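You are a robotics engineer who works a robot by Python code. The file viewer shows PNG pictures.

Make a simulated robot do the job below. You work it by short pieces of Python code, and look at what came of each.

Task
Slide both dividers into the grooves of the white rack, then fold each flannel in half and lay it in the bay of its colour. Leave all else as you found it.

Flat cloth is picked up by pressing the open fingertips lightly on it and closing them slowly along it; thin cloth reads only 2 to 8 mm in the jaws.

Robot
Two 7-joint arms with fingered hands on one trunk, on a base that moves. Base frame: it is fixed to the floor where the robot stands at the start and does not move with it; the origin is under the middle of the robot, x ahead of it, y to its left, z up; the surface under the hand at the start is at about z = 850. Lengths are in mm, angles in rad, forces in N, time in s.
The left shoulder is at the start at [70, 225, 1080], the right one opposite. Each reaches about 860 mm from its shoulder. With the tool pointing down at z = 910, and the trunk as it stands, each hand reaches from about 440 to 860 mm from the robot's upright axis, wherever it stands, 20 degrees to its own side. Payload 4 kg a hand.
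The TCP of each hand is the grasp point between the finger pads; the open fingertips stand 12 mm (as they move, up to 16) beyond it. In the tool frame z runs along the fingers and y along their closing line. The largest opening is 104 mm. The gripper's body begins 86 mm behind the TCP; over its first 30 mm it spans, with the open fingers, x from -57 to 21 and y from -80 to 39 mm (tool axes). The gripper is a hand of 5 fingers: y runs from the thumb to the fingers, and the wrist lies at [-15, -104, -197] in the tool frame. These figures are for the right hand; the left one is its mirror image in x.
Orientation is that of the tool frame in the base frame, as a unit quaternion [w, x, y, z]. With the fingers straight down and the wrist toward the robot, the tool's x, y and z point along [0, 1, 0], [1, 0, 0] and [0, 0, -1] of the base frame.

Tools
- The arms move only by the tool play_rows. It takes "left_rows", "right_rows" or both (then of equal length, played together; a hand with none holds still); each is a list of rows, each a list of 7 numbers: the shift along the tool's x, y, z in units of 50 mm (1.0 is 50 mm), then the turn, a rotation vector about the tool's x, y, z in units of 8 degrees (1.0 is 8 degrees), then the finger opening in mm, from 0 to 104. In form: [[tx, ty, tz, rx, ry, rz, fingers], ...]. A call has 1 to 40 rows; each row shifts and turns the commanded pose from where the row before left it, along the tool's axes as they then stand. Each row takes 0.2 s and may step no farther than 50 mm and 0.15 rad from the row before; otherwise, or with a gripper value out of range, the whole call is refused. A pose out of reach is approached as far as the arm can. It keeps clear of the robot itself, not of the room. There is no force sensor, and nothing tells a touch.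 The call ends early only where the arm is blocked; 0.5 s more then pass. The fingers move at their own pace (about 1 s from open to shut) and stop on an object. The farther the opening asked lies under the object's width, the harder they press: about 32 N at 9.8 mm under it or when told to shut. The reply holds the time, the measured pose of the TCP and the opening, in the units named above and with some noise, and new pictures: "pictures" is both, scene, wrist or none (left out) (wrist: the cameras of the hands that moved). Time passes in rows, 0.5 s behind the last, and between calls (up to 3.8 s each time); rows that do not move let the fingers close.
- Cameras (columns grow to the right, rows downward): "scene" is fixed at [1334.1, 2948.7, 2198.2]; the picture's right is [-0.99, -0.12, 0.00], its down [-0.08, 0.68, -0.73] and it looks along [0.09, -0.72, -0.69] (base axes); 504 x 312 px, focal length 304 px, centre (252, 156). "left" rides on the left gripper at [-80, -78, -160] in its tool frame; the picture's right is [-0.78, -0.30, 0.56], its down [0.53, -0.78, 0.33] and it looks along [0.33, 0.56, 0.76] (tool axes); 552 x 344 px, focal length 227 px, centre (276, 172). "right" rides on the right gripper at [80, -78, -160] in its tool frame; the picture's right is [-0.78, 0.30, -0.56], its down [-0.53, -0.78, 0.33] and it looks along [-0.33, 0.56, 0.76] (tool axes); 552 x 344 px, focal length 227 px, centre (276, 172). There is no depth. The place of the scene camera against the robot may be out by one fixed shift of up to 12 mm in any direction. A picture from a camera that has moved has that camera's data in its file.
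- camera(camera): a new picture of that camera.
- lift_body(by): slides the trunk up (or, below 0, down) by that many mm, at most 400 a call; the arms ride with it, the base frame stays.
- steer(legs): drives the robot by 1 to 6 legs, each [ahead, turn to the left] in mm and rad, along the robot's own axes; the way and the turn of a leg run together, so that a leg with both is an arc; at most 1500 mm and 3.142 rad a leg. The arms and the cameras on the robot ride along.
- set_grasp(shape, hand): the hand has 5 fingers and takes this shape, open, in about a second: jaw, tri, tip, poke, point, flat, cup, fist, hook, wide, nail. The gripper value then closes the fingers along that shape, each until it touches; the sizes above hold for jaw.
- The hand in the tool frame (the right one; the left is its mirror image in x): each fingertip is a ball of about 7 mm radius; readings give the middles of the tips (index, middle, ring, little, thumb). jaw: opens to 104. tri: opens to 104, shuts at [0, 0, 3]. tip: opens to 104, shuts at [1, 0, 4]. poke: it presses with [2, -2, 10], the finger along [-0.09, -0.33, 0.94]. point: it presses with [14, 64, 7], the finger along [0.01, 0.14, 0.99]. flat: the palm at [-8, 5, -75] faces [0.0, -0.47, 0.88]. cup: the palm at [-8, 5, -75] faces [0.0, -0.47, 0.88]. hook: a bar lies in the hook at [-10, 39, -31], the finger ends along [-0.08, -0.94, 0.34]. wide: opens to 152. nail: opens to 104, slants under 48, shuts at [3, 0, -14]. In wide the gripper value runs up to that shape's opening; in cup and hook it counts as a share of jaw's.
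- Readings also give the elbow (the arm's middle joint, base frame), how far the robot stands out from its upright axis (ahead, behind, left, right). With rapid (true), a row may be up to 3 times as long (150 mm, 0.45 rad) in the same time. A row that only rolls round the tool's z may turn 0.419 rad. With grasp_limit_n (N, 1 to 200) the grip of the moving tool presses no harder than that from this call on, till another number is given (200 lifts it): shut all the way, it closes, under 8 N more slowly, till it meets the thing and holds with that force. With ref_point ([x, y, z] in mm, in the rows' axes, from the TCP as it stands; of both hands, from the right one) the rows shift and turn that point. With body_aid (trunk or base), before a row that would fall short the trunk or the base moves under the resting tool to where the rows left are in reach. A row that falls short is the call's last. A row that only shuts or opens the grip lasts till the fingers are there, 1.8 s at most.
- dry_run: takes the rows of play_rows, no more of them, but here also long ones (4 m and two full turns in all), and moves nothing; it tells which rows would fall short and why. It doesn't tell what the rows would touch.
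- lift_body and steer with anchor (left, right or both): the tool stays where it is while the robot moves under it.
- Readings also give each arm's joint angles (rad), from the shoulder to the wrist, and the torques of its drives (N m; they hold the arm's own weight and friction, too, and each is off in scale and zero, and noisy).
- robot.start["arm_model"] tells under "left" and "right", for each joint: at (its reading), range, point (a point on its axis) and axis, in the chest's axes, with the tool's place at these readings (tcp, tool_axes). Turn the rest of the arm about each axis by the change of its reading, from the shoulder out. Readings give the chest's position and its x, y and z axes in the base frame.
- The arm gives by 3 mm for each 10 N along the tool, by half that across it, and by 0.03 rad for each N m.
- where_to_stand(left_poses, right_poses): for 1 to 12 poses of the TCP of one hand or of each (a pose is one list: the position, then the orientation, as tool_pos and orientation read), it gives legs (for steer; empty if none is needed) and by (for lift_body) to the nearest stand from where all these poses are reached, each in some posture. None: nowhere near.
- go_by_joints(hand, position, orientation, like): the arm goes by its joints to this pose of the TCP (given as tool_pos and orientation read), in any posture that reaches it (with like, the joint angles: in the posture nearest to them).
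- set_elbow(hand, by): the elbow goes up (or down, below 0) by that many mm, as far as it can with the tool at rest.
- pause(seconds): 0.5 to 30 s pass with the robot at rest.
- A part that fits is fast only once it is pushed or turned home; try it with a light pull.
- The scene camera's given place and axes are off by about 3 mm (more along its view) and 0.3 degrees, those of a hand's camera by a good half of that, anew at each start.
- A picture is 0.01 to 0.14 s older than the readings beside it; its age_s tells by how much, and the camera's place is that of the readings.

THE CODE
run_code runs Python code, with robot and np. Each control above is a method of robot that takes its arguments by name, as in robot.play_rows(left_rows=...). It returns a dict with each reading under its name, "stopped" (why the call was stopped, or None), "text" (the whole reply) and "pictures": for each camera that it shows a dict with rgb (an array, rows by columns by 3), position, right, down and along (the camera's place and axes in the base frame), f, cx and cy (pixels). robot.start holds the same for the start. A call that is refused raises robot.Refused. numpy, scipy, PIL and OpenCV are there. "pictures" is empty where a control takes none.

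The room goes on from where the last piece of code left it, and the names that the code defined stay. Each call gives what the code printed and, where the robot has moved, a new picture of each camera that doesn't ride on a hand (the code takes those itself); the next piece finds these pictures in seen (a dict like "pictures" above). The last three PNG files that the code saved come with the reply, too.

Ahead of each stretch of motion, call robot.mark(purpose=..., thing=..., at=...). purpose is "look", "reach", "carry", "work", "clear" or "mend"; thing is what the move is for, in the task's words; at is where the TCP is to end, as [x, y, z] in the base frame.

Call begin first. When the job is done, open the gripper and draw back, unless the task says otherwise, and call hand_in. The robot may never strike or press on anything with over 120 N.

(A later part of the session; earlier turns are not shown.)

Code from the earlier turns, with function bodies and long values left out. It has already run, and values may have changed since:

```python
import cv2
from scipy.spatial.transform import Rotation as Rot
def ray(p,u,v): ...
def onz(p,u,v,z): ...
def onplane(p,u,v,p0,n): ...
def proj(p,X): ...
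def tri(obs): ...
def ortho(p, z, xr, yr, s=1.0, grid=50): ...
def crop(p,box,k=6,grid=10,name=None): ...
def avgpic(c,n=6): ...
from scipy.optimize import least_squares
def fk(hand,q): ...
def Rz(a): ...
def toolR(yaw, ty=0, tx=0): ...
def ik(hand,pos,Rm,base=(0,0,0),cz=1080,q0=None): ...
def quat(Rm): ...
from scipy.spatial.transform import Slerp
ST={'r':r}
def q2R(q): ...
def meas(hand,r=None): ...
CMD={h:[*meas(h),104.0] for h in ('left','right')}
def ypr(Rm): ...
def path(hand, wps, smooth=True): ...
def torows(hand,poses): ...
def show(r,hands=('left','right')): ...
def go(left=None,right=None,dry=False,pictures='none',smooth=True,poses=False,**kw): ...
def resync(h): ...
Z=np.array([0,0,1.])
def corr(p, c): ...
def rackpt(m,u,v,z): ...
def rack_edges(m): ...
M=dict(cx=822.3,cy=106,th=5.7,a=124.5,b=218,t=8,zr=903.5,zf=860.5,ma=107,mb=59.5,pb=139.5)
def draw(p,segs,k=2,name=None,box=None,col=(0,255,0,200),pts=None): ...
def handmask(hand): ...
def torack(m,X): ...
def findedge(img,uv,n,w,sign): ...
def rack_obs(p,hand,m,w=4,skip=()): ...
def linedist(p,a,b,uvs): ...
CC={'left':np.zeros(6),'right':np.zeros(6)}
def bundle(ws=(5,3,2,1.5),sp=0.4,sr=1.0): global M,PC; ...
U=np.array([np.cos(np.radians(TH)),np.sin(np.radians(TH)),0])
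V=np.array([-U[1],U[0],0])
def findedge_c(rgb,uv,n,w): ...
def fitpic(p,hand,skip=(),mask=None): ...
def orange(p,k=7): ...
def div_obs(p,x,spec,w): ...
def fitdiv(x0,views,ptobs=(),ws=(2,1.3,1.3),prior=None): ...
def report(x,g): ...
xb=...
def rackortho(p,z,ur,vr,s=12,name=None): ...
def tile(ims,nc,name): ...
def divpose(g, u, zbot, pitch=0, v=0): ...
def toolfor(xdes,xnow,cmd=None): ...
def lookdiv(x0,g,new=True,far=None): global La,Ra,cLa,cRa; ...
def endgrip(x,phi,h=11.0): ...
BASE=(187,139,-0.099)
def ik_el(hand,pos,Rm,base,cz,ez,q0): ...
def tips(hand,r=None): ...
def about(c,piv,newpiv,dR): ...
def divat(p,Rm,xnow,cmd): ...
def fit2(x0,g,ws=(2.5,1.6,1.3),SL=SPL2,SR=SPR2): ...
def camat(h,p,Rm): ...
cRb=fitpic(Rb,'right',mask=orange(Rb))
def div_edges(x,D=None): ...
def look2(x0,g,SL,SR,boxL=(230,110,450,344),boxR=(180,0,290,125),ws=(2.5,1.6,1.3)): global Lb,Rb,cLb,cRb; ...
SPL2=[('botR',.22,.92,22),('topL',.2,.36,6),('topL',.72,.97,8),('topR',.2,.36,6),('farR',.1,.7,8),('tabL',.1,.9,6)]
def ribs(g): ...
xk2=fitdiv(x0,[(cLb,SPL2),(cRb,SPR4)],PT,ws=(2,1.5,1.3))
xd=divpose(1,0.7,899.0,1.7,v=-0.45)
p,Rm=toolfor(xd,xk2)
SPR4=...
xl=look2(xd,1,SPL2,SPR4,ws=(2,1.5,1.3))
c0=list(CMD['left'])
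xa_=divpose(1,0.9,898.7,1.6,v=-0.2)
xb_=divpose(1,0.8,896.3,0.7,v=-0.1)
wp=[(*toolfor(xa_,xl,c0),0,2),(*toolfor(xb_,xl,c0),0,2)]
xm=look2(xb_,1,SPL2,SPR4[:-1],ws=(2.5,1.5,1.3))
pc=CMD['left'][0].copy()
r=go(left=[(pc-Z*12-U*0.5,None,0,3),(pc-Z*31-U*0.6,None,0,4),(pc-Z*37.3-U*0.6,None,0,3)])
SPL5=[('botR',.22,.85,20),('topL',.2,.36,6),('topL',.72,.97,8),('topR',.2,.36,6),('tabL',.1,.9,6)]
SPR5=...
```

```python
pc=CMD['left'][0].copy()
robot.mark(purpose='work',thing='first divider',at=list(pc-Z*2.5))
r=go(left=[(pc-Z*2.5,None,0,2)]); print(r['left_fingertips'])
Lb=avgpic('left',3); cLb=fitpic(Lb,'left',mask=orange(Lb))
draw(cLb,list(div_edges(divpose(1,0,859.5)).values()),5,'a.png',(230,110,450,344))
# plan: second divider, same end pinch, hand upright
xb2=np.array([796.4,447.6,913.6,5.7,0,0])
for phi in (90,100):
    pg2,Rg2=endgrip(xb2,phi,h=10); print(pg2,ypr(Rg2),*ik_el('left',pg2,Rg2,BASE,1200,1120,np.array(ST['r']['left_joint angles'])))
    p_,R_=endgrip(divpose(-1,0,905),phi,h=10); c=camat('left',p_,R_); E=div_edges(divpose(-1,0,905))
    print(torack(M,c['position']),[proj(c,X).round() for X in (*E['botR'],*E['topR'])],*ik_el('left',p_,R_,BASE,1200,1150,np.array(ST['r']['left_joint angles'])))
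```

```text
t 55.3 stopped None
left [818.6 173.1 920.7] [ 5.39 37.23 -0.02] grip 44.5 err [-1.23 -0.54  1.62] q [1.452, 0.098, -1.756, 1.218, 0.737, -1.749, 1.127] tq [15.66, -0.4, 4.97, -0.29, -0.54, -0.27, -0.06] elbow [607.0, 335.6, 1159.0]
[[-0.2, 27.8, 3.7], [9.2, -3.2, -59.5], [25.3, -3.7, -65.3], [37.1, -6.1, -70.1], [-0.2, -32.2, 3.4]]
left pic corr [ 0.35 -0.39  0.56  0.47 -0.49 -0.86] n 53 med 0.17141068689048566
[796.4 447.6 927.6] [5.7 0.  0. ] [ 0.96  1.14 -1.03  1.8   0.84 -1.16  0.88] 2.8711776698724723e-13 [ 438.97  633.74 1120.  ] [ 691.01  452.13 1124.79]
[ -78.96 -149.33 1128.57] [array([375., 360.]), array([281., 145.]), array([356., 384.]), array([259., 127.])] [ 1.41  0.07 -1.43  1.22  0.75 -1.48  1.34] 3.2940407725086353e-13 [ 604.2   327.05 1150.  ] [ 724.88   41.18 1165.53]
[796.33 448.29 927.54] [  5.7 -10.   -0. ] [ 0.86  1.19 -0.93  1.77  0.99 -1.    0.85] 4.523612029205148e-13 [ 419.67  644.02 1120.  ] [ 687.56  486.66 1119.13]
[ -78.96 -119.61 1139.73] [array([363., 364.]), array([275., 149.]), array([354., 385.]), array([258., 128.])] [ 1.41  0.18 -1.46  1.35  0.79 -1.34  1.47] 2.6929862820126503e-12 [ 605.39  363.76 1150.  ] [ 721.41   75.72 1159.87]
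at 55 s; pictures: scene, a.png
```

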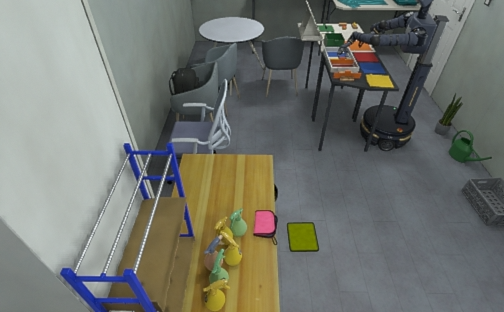

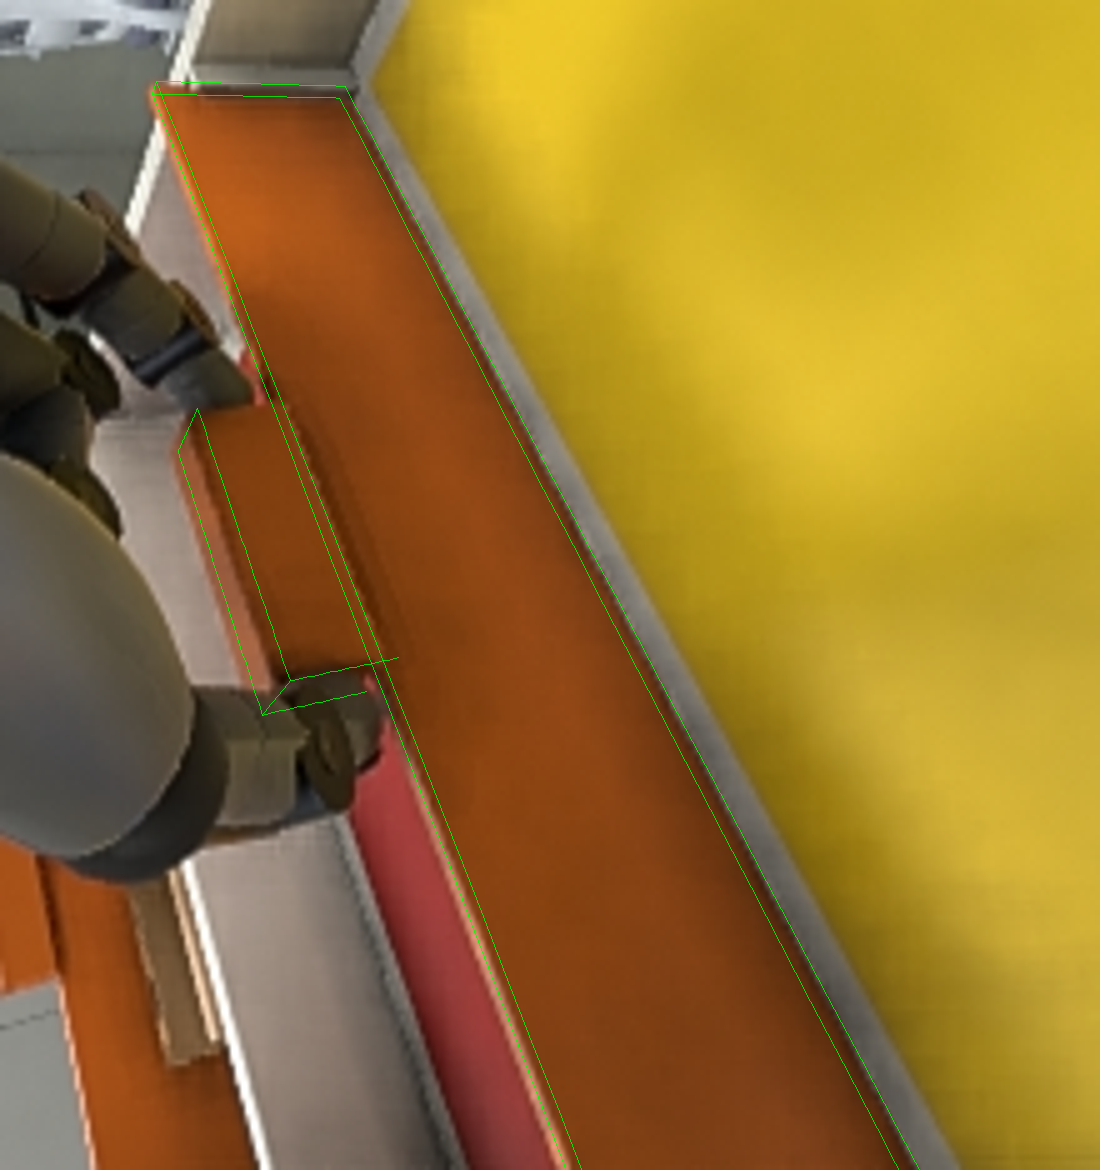

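```python
pg2,Rg2=endgrip(xb2,90,h=10)
c0=list(CMD['left']); pc=c0[0]
robot.mark(purpose='clear',thing='first divider',at=list(pc+Z*45))
r=go(left=[(pc+Z*2,None,68,2)])
sl=Slerp([0,1],Rot.from_matrix([c0[1],Rg2]))
wl=[(pc+Z*35,c0[1],68,2),(pc+Z*55+V*60,sl(.3).as_matrix(),68,3),(pg2+Z*45-V*40,sl(.9).as_matrix(),68,5),(pg2+Z*30,Rg2,68,3)]
wr=[((590,-60,975),toolR(5),None,9)]
rr=go(left=wl,right=wr,dry=True)
if 'every row is in reach' in rr['text']:
    robot.mark(purpose='reach',thing='second divider',at=list(pg2+Z*30))
    r=go(left=wl,right=wr)
    Lb=avgpic('left',4);Rb=avgpic('right',4)
    cLb=corr(Lb,CC['left']);cRb=fitpic(Rb,'right',mask=orange(Rb))
    draw(cLb,list(div_edges(xb).values()),4,'a.png',(220,100,520,344),pts=proj(cLb,tips('left')))
    draw(cRb,list(div_edges(divpose(1,0,859.5)).values())+ribs(-1),4,'b.png',(40,0,340,200))
```

```text
t 57.0 stopped None
left [818.8 173.5 919.8] [ 5.17 37.16  0.14] grip 67.5 err [-1.03 -0.14 -1.28] q [1.452, 0.099, -1.756, 1.22, 0.737, -1.747, 1.126] tq [18.53, -1.02, 6.1, 0.09, -0.96, -0.44, -0.02] elbow [607.0, 335.6, 1159.0]
every row is in reach
left fingertips at the last pose, as now bent (base frame): [[835.0, 452.0, 953.0], [789.0, 457.0, 1005.0], [784.0, 472.0, 1014.0], [783.0, 484.0, 1019.0], [753.0, 444.0, 954.0]]
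right fingertips at the last pose, as now bent (base frame): [[648.0, -48.0, 974.0], [651.0, -65.0, 973.0], [652.0, -82.0, 977.0], [651.0, -97.0, 996.0], [532.0, -64.0, 975.0]]
t 60.3 stopped None
left [797.2 448.6 957.1] [ 5.59 -0.02 -0.32] grip 67.2 err [ 0.8  1.  -0.5] q [1.4, 1.204, -1.504, 1.822, 0.963, -1.079, 0.972] tq [12.34, 1.27, 8.04, 0.77, -0.79, 0.27, -0.01] elbow [444.4, 643.4, 1179.2]
right [589.9 -58.3 976.8] [4.78 0.   0.  ] grip 103.7 err [-0.1  1.7  1.8] q [0.939, 0.929, -0.99, 2.454, 0.777, -1.606, 1.096] tq [8.04, 5.5, 5.26, 1.93, -0.35, 0.15, 0.32] elbow [385.3, -362.0, 1081.9]
right pic corr [ 0.18  0.45 -0.08 -0.7   0.55  0.39] n 147 med 0.09288772573358983
at 60 s; pictures: scene, a.png, b.png
```

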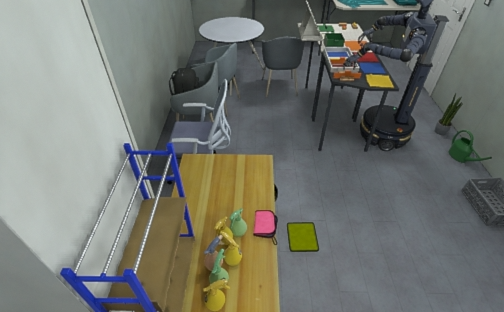

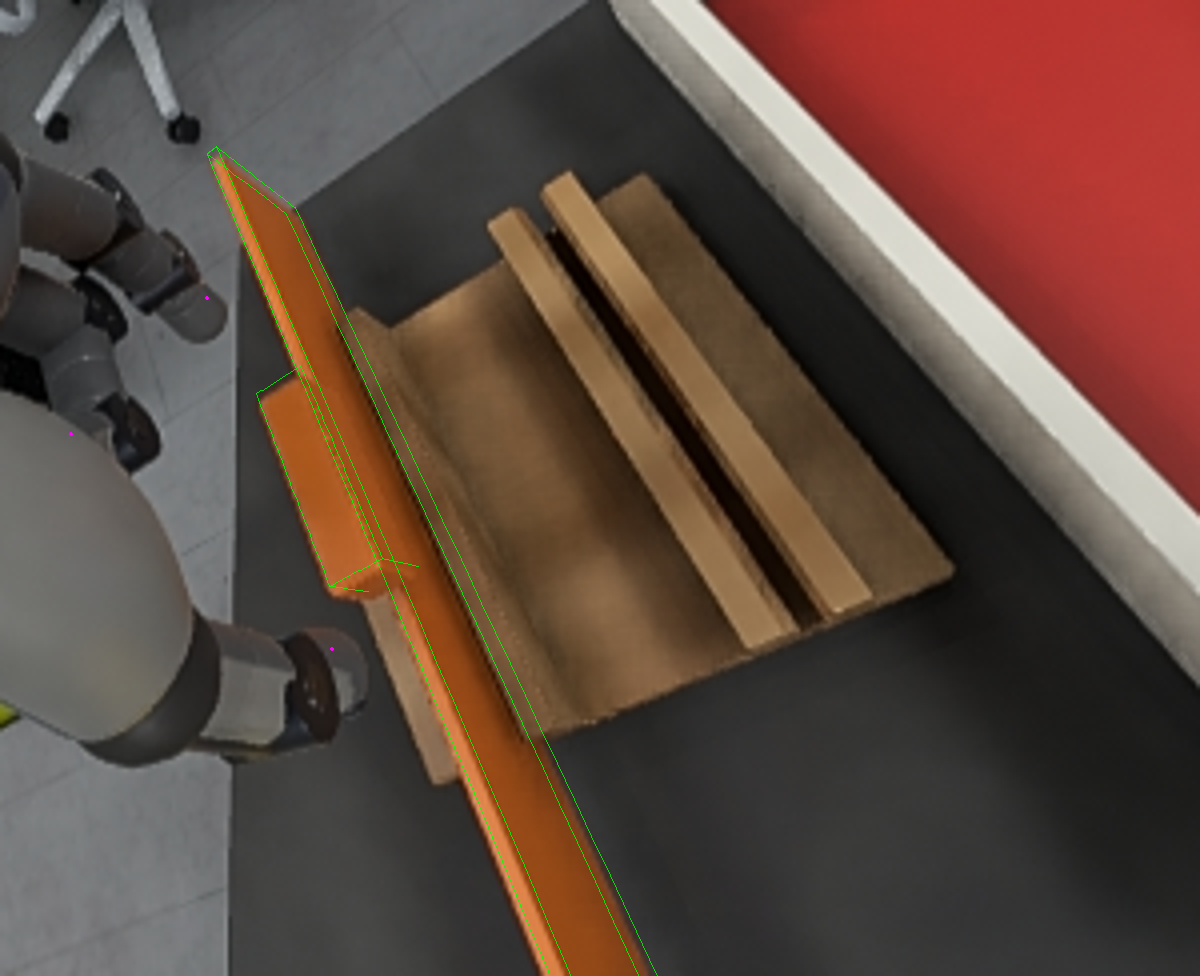

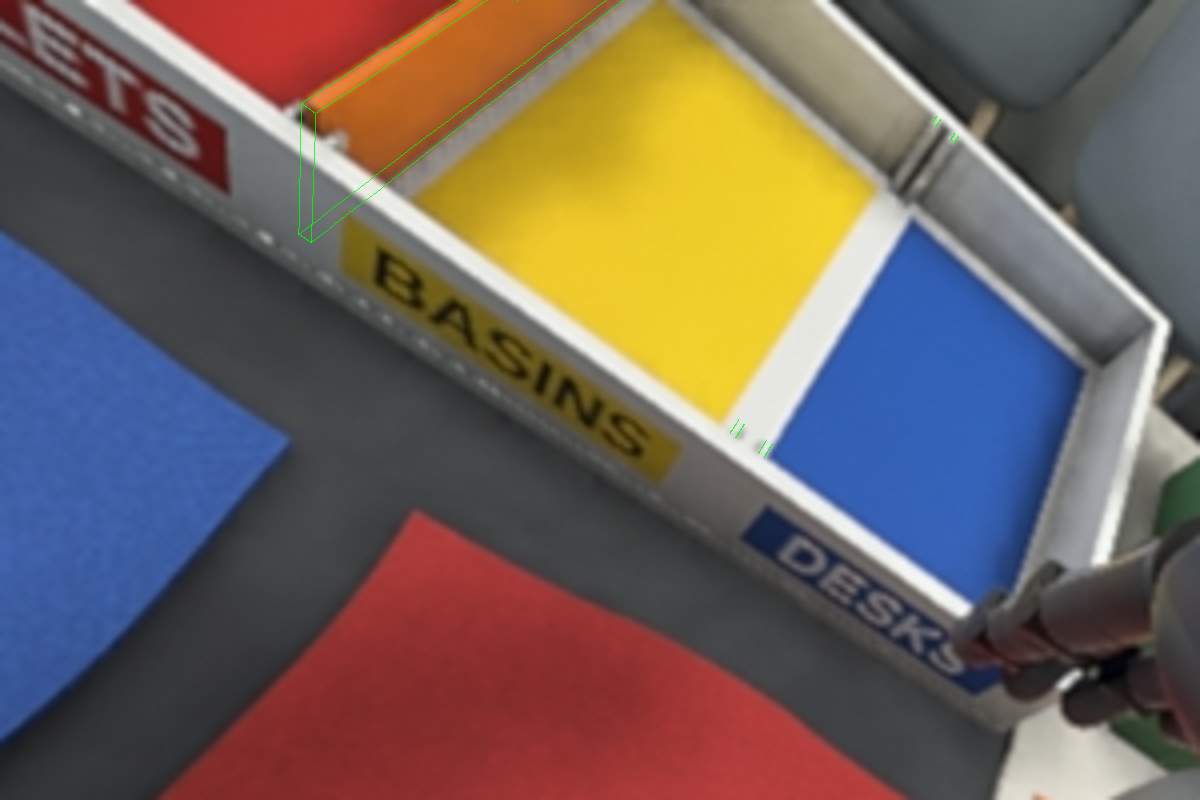

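```python
robot.mark(purpose='reach',thing='second divider',at=list(pg2))
pg3=pg2+U*1.5+Z*0.5
r=go(left=[(pg3+Z*8,Rg2,68,3),(pg3,Rg2,64,2),(None,None,56,1),(None,None,0,1),(None,None,0,2)],grasp_limit_n=7,smooth=False); print(r['left_fingertips'])
Lb=avgpic('left',3);cLb=corr(Lb,CC['left'])
draw(cLb,list(div_edges(xb).values()),4,'a.png',(220,100,520,344),pts=proj(cLb,tips('left')))
print((tips('left')-xb[:3])@Rot.from_euler('ZYX',xb[3:],degrees=True).as_matrix())
```

```text
t 63.4 stopped None
left [797.1 447.9 928.6] [ 5.59 -0.02 -0.32] grip 44.7 err [-0.79  0.15  0.5 ] q [1.34, 1.19, -1.52, 1.801, 0.906, -1.025, 1.011] tq [12.08, 2.19, 7.79, 0.56, -0.56, 0.25, -0.11] elbow [444.7, 640.1, 1169.2]
[[-0.2, 28.8, 3.3], [8.9, -2.7, -55.1], [25.1, -7.0, -63.1], [36.5, -7.4, -67.5], [0.2, -31.0, 3.4]]
[[ 29.3    0.24  10.99]
 [ -1.85   9.01  69.63]
 [ -6.06  25.17  77.77]
 [ -6.4   36.53  82.25]
 [-30.5    0.82  11.23]]
at 63 s; pictures: scene, a.png
```

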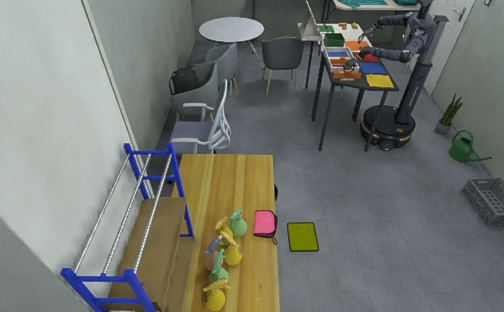

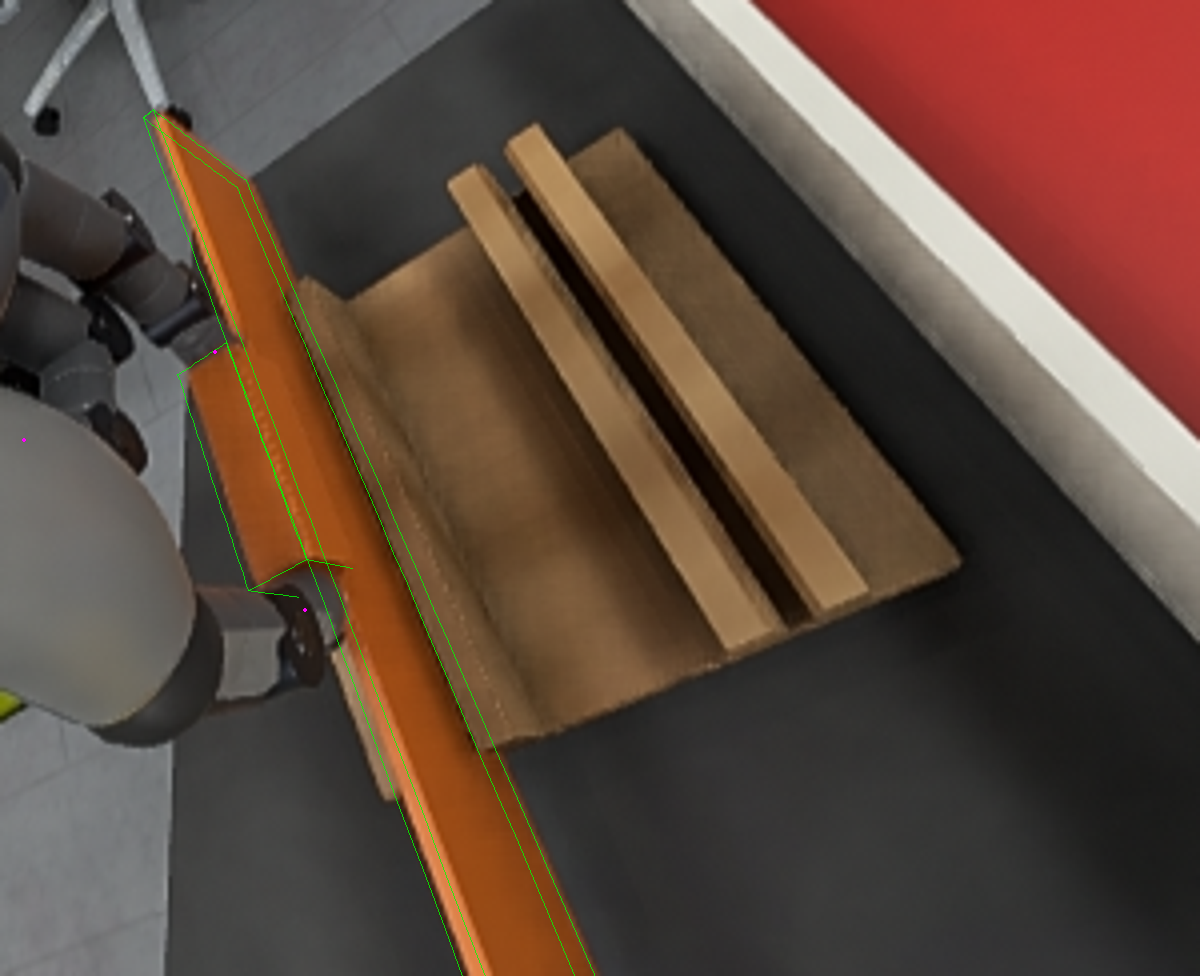

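```python
c0=list(CMD['left']); pc=c0[0]; xb3=np.array([796.8,447.0,914,5.7,0,0])
xd=divpose(-1,-1.6,914,2.0); p,Rm=toolfor(xd,xb3)
sl=Slerp([0,1],Rot.from_matrix([c0[1],Rm]))
wl=[(pc+Z*20,None,0,2),(pc+Z*60-V*3,None,0,2),(pc+Z*86-V*80,None,0,3),(p*[1,1,0]+V*100+Z*1014,sl(.6).as_matrix(),0,6),(p*[1,1,0]+V*12+Z*1000,Rm,0,3),(p,Rm,0,3)]
rr=go(left=wl,dry=True)
if 'every row is in reach' in rr['text']:
    robot.mark(purpose='carry',thing='second divider',at=list(p))
    r=go(left=wl); print(r['left_fingertips'])
    Lb=avgpic('left',4);Rb=avgpic('right',4)
    cLb=fitpic(Lb,'left',mask=orange(Lb));cRb=fitpic(Rb,'right',mask=orange(Rb))
    draw(cLb,list(div_edges(xd).values())+ribs(-1),5,'a.png',(230,110,450,344));draw(cRb,list(div_edges(xd).values())+ribs(-1),9,'b.png',(200,0,310,125))
```

```text
every row is in reach
left fingertips at the last pose, as now bent (base frame): [[860.0, 41.0, 973.0], [829.0, 47.0, 1034.0], [824.0, 63.0, 1041.0], [822.0, 73.0, 1046.0], [800.0, 35.0, 976.0]]
t 67.9 stopped None
left [831.7  38.8 976.8] [ 5.76 -0.16  1.71] grip 43.9 err [-0.27  1.24 -0.55] q [1.494, 0.08, -1.525, 1.21, 0.887, -1.436, 1.367] tq [19.07, 0.01, 7.21, 1.03, -0.87, 0.12, -0.02] elbow [609.6, 328.6, 1176.9]
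[[-0.2, 28.8, 3.3], [8.8, -2.7, -58.6], [25.0, -5.1, -64.8], [36.8, -6.2, -69.8], [-1.0, -32.0, 2.7]]
left pic corr [-0.05 -0.51 -1.2  -0.06 -0.64  1.02] n 134 med 0.15760750249397537
right pic corr [ 0.23  0.49 -0.13 -0.55  0.79  0.53] n 135 med 0.08452235021968235
at 68 s; pictures: scene, a.png, b.png
```

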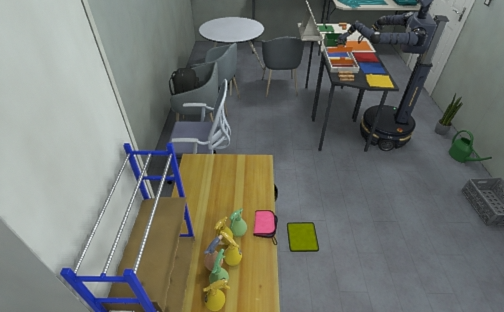

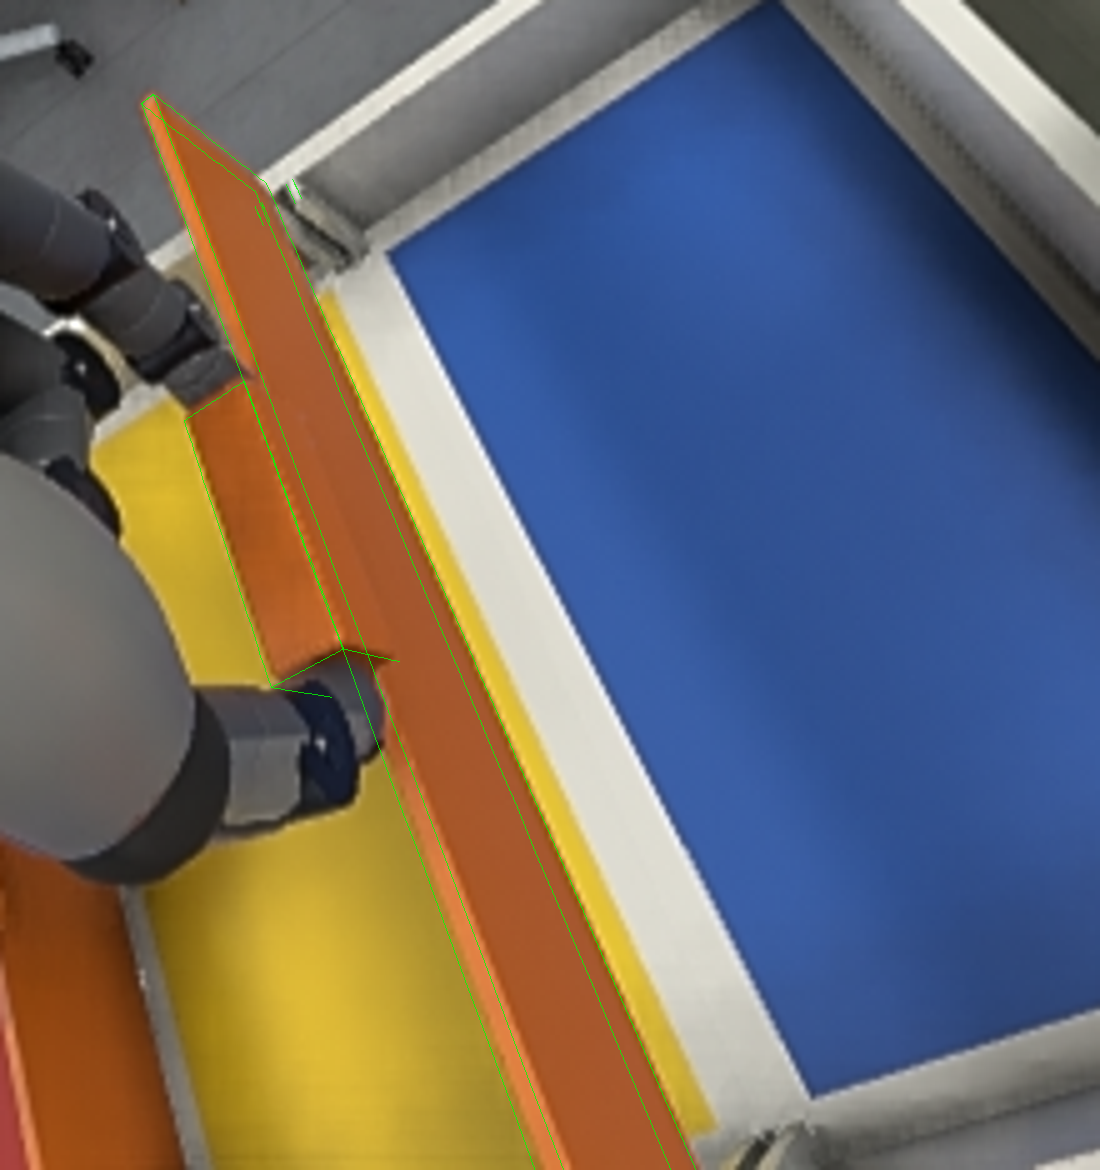

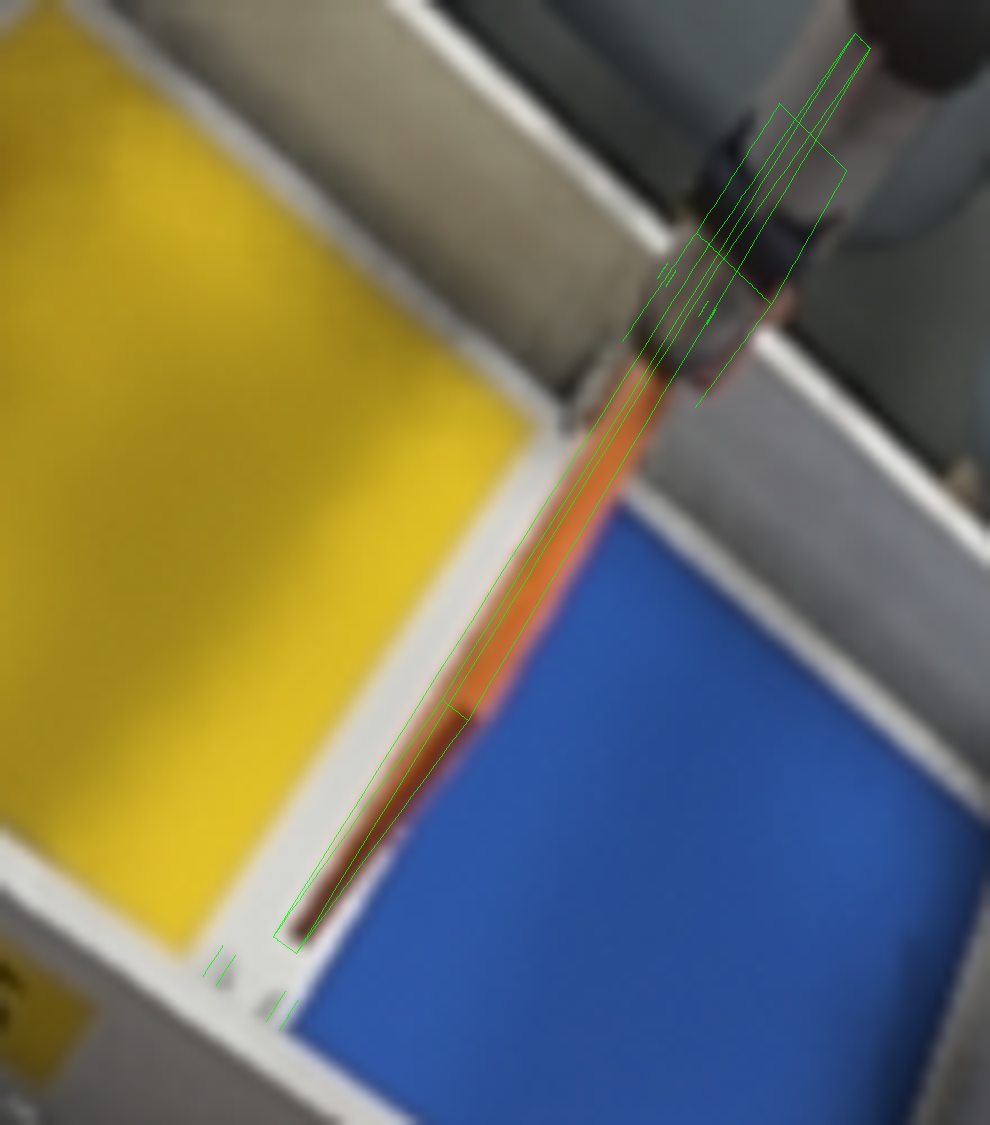

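```python
SPL6=[('botR',.2,.92,22),('topL',.2,.36,6),('topL',.85,.97,5),('topR',.2,.36,6),('farR',.1,.7,8),('tabL',.1,.9,6),('topF',.4,.6,1),('tabF',.2,.8,3)]
SPR6=[('botL',.04,.5,14),('topR',.03,.33,10),('nearR',.1,.95,8),('botN',.4,.6,2),('topN',.4,.6,2)]
x0=xd.copy(); x0[:3]-=V*1.0; x0[3]+=0.4
y1=fit2(x0,-1,(2,1.5,1.3),SPL6,SPR6)
draw(cLb,list(div_edges(y1).values())+ribs(-1),5,'a.png',(230,110,450,344));draw(cRb,list(div_edges(y1).values())+ribs(-1),9,'b.png',(200,0,310,125))
```

```text
edge res [('botR', 22, -0.02), ('topL', 10, 0.21), ('topR', 5, 0.03), ('farR', 8, 0.26), ('tabL', 6, -0.06), ('topF', 1, 0.0), ('tabF', 3, 0.11), ('botL', 14, 0.23), ('topR', 10, 0.06), ('nearR', 8, 0.81), ('botN', 2, 0.19), ('topN', 2, -0.5)] pt []
sd [0.39 0.2  0.4  0.08 0.19 0.16]
near bot [-117.81   -1.38  919.59]
far bot [114.95   0.66 909.9 ]
near top [-115.75   -1.88  968.87]
far top [117.01   0.16 959.18]
pose [830.98  35.96 964.03   6.25   2.38   0.6 ]
far face at rim u 114.95164740837346 wall 117.1329301642566
tips in divider [[ 29.33   2.39   9.82]
 [-31.48   2.12   9.71]]
at 68 s; pictures: a.png, b.png
```

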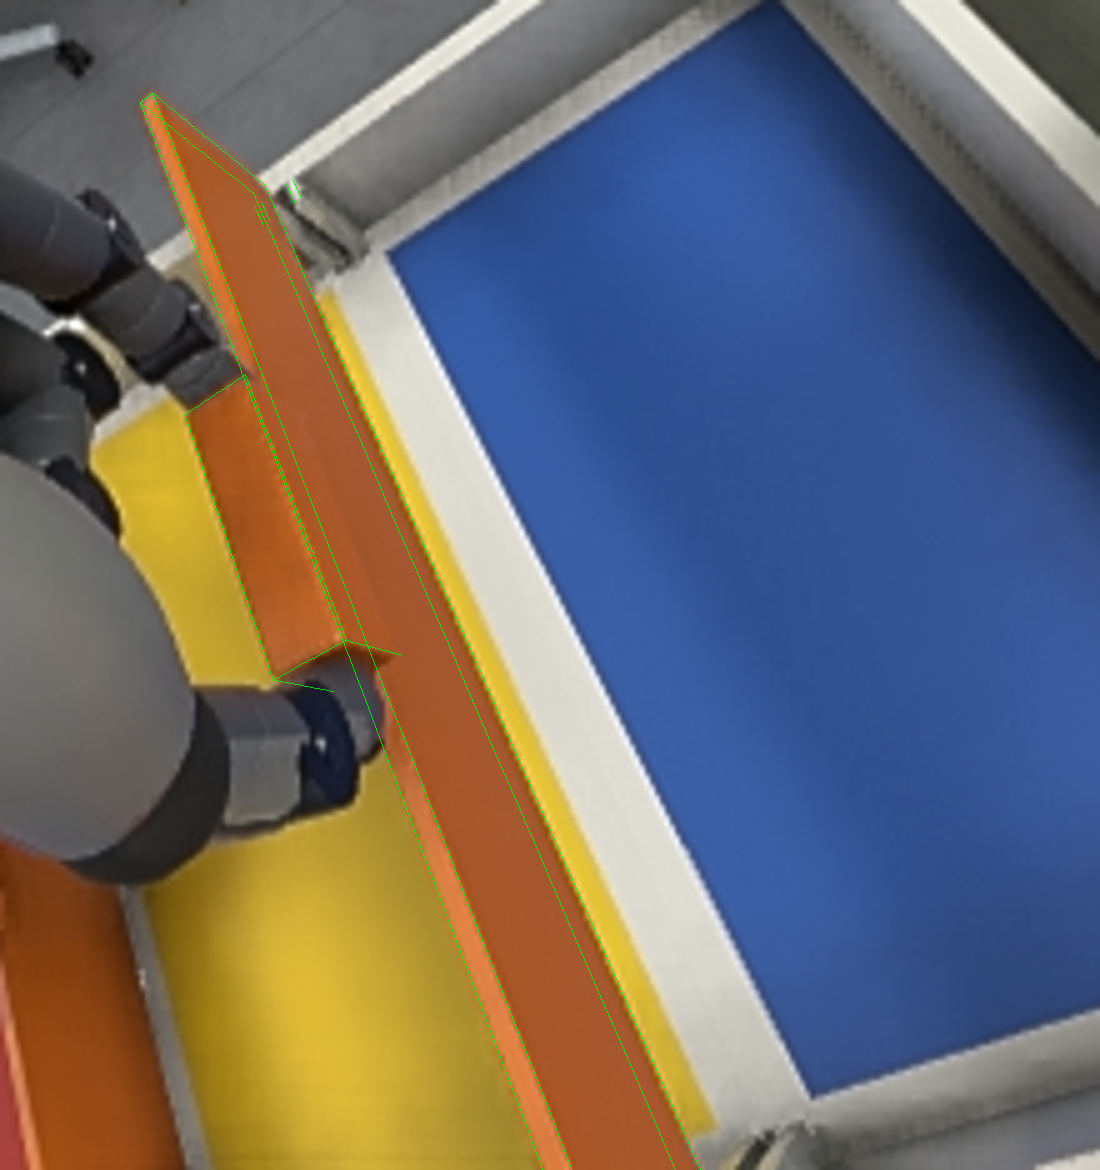

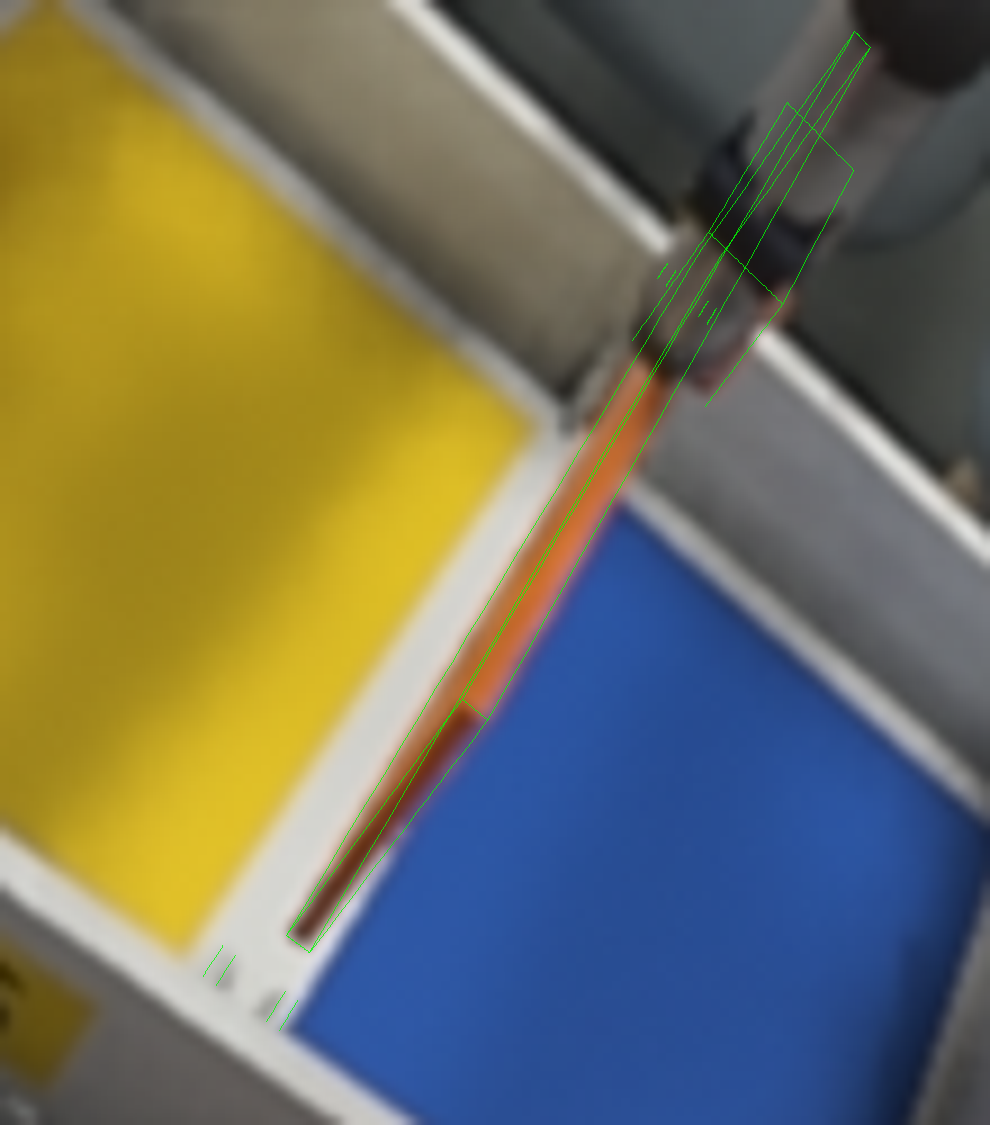

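```python
c0=list(CMD['left'])
seq=[(divpose(-1,-1.5,908.5,2.3,v=0.4),2),(divpose(-1,-1.5,902.0,2.3,v=0.4),2),(divpose(-1,0.7,900.8,2.1,v=0.4),2)]
wp=[(*toolfor(x,y1,c0),0,n) for x,n in seq]
robot.mark(purpose='work',thing='second divider',at=list(wp[-1][0]))
r=go(left=wp); print(r['left_fingertips'])
y2=look2(seq[-1][0],-1,SPL6,SPR6,boxR=(200,0,310,125))
tile([draw(cRb,ribs(-1),16,None,(210,80,250,125)),draw(cRb,list(div_edges(y2).values()),16,None,(210,80,250,125))],2,'c.png')
```

```text
t 69.6 stopped None
left [831.2  40.8 962. ] [ 5.28 -0.73  1.82] grip 44.5 err [-2.44  1.68 -1.41] q [1.468, 0.089, -1.531, 1.213, 0.867, -1.408, 1.37] tq [19.3, -0.65, 7.02, 1.01, -0.9, 0.13, -0.03] elbow [609.1, 332.4, 1169.0]
[[-0.2, 28.8, 3.3], [8.8, -2.7, -58.6], [25.0, -5.1, -64.8], [36.8, -6.2, -69.8], [1.5, -31.2, 3.1]]
left pic corr [ 0.79 -0.56 -0.12 -0.26  0.16  0.28] n 120 med 0.20013179765205624
right pic corr [ 0.15  0.51 -0.17 -0.69  0.73  0.4 ] n 135 med 0.0863271343434775
edge res [('botR', 22, -0.01), ('topL', 11, 0.18), ('topR', 6, -0.3), ('farR', 8, 0.0), ('tabL', 6, 0.17), ('topF', 1, 0.21), ('tabF', 3, -0.03), ('botL', 4, 0.84), ('topR', 9, -0.11), ('nearR', 1, -0.86)] pt []
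sd [0.44 0.23 0.5  0.09 0.26 0.17]
near bot [-122.54    2.17  916.59]
far bot [109.71  -1.58 898.66]
near top [-118.79   -0.29  965.72]
far top [113.46  -4.04 947.78]
pose [827.83  34.33 956.75   4.83   4.41   2.79]
far face at rim u 109.94105580611075 wall 117.1329301642566
tips in divider [[ 32.41   6.3    3.24]
 [-27.55   7.43   0.65]]
at 70 s; pictures: scene, a.png, b.png, c.png
```

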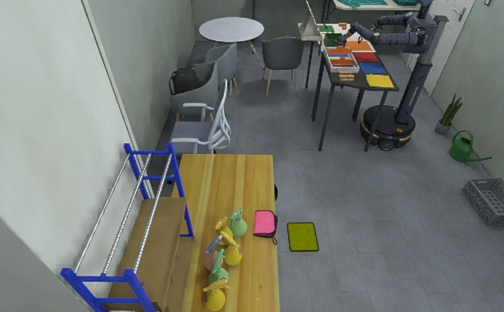

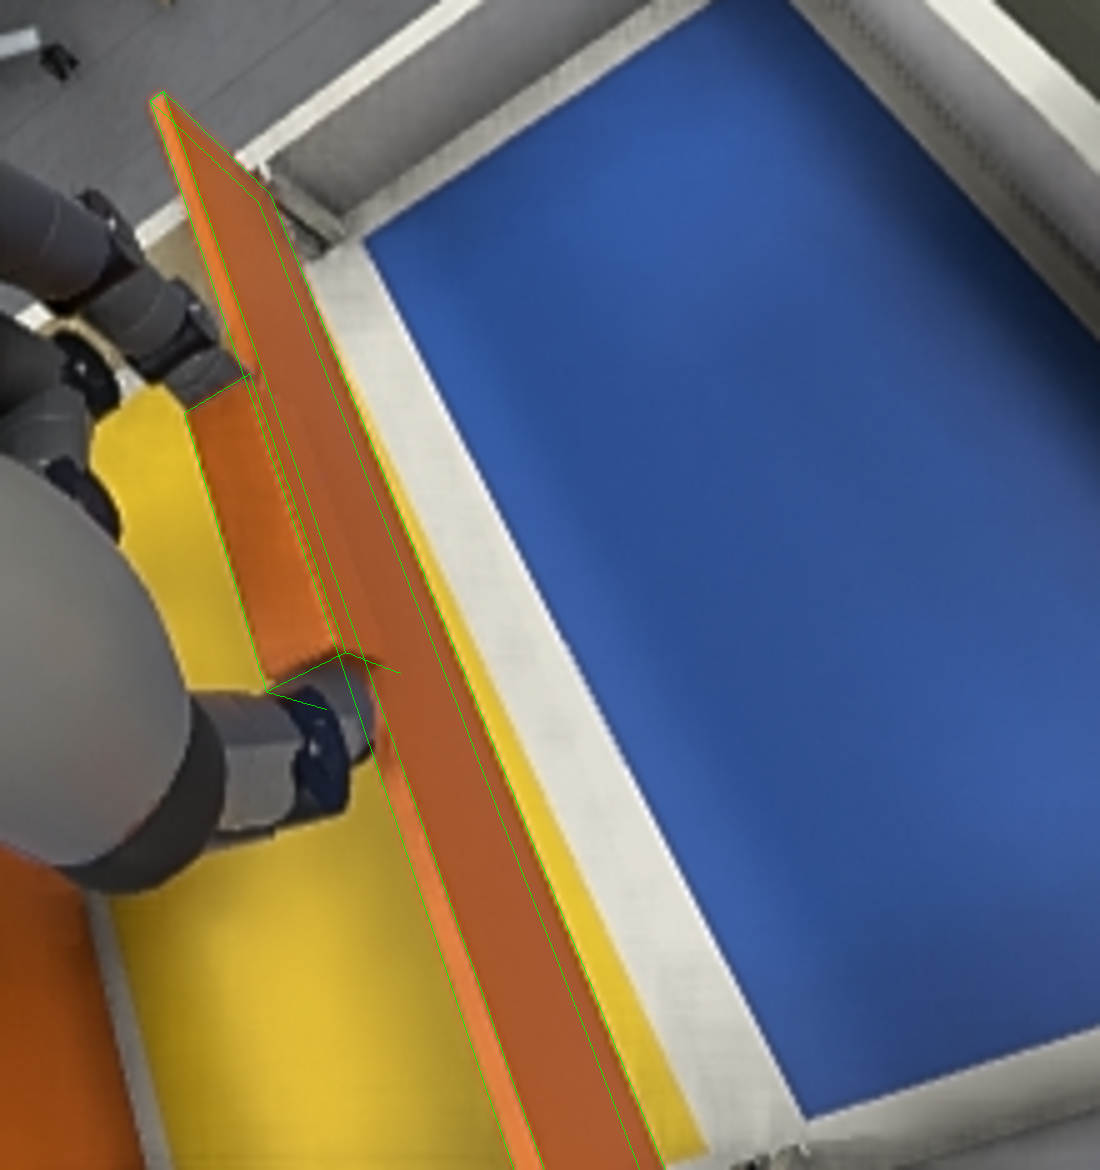

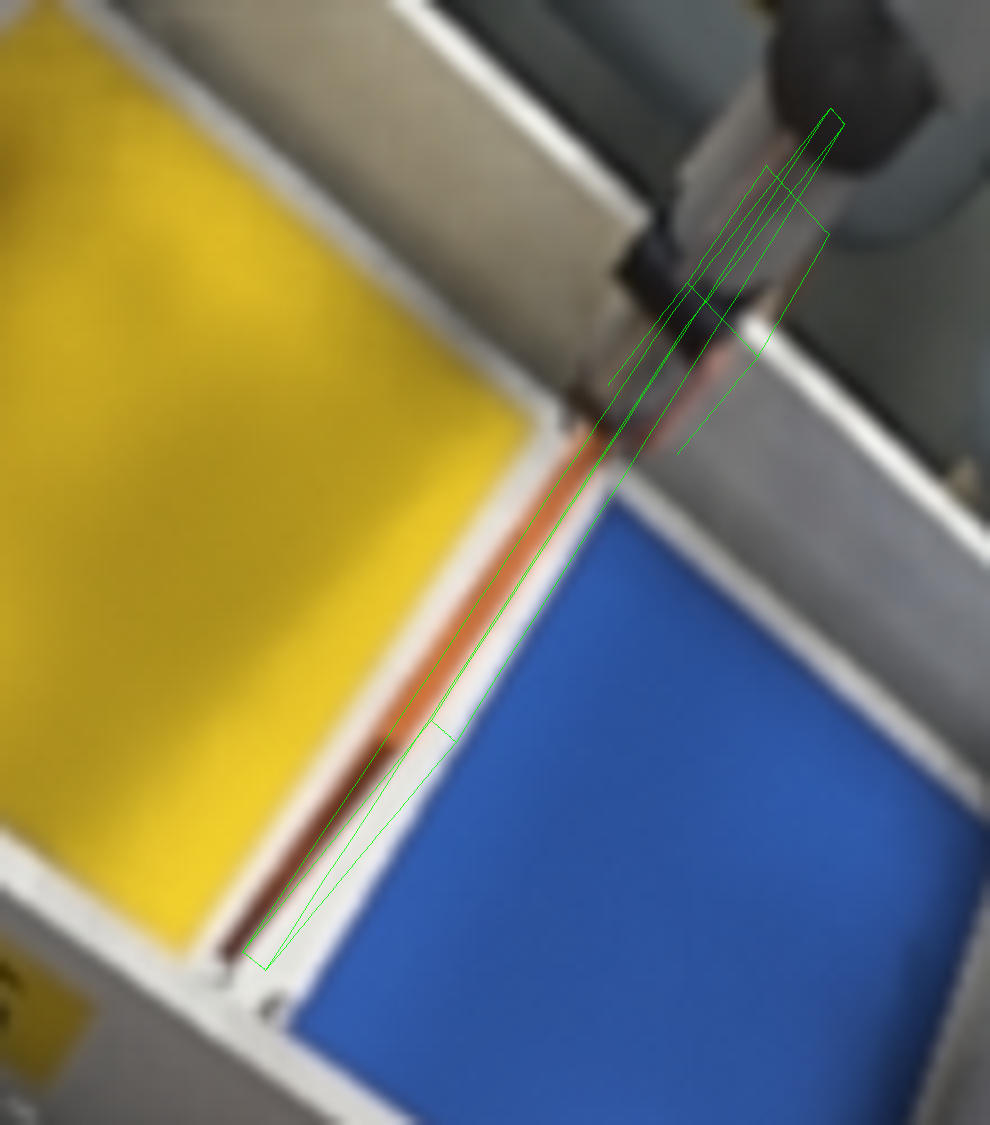

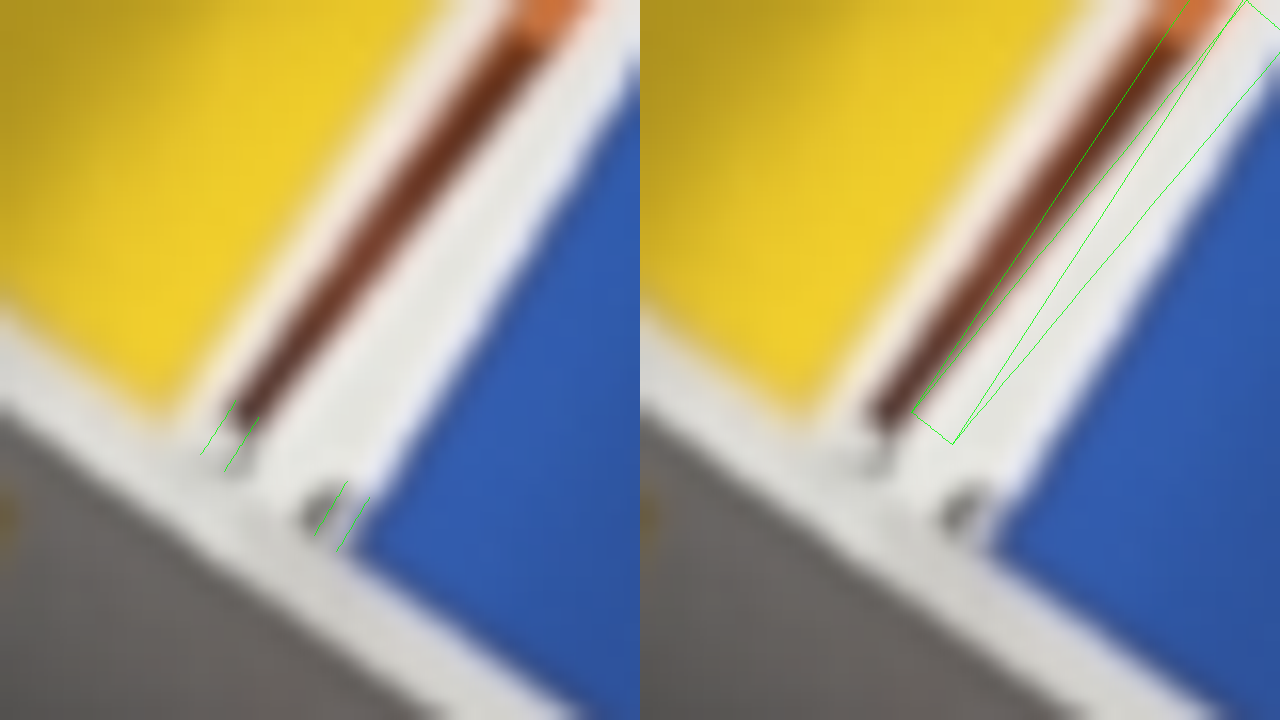

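```python
def nearend(p,box):
    # dark end face of the divider in the sighting picture: its two ends
    x0,y0,x1,y1=box; c=p['rgb'][y0:y1,x0:x1].astype(float); lum=c@[.3,.59,.11]
    m=((lum<100)&(c[...,0]>c[...,2]+15)).astype(np.uint8); n,lab,st,_=cv2.connectedComponentsWithStats(m); m=lab==1+np.argmax(st[1:,4])
    vv,uu=np.nonzero(m); P_=np.stack([uu+x0+.5,vv+y0+.5],1); w=(110-lum[vv,uu]); mu=w@P_/w.sum(); d=np.linalg.svd((P_-mu)*np.sqrt(w)[:,None])[2][0]; d*=np.sign(d[1]); s=(P_-mu)@d
    return mu+d*(s.min()-.4),mu+d*(s.max()+.6)
def fit3(x0,g,box=(210,70,262,125),SL=SPL6,usebot=True):
    a,b=nearend(cRb,box); print('end face',a,b); x=np.array(x0,float)
    for w in (3,2,1.4):
        O=div_obs(cLb,x,SL,w)
        def f(y):
            E=div_edges(y); e=np.concatenate([linedist(cLb,*E[k],v) for k,v in O.items()])/.5
            t,bt=(E['topL'][0]+E['topR'][0])/2,(E['botL'][0]+E['botR'][0])/2
            return np.r_[np.sign(e)*np.sqrt(np.log1p(e**2)),linedist(cRb,t,bt,np.array([a,b]))/.1,(proj(cRb,t)-a)/.7,(proj(cRb,bt)-b)/(.7 if usebot else 50),(y-x0)/10]
        x=least_squares(f,x).x
    report(x,g); E=div_edges(x); a_,b_=torack(M,(E['farL'][0]+E['farR'][0])/2),torack(M,(E['farL'][1]+E['farR'][1])/2)
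    print('far face at rim u',np.interp(M['zr'],[b_[2],a_[2]],[b_[0],a_[0]]),'tips',((tips('left')-x[:3])@Rot.from_euler('ZYX',x[3:],degrees=True).as_matrix())[[0,4]])
    draw(cLb,list(E.values()),5,'a.png',(230,110,450,344))
    tile([draw(cRb,ribs(g),14,None,(212,72,257,125)),draw(cRb,list(E.values()),14,None,(212,72,257,125))],2,'c.png')
    return x
x0=divpose(-1,0.3,900.8,2.1,v=3); x0[3]-=1.5
y2=fit3(x0,-1)
```

```text
end face [243.11  82.46] [224.78 106.71]
near bot [-116.98    5.52  906.17]
far bot [115.59  -0.32 893.86]
near top [-114.41    4.06  955.41]
far top [118.16  -1.78 943.1 ]
pose [832.02  38.07 949.26   4.31   3.03   1.62]
far face at rim u 115.99892853752169 tips [[ 27.58   3.3    9.91]
 [-32.43   3.98   8.8 ]]
at 70 s; pictures: a.png, c.png
```

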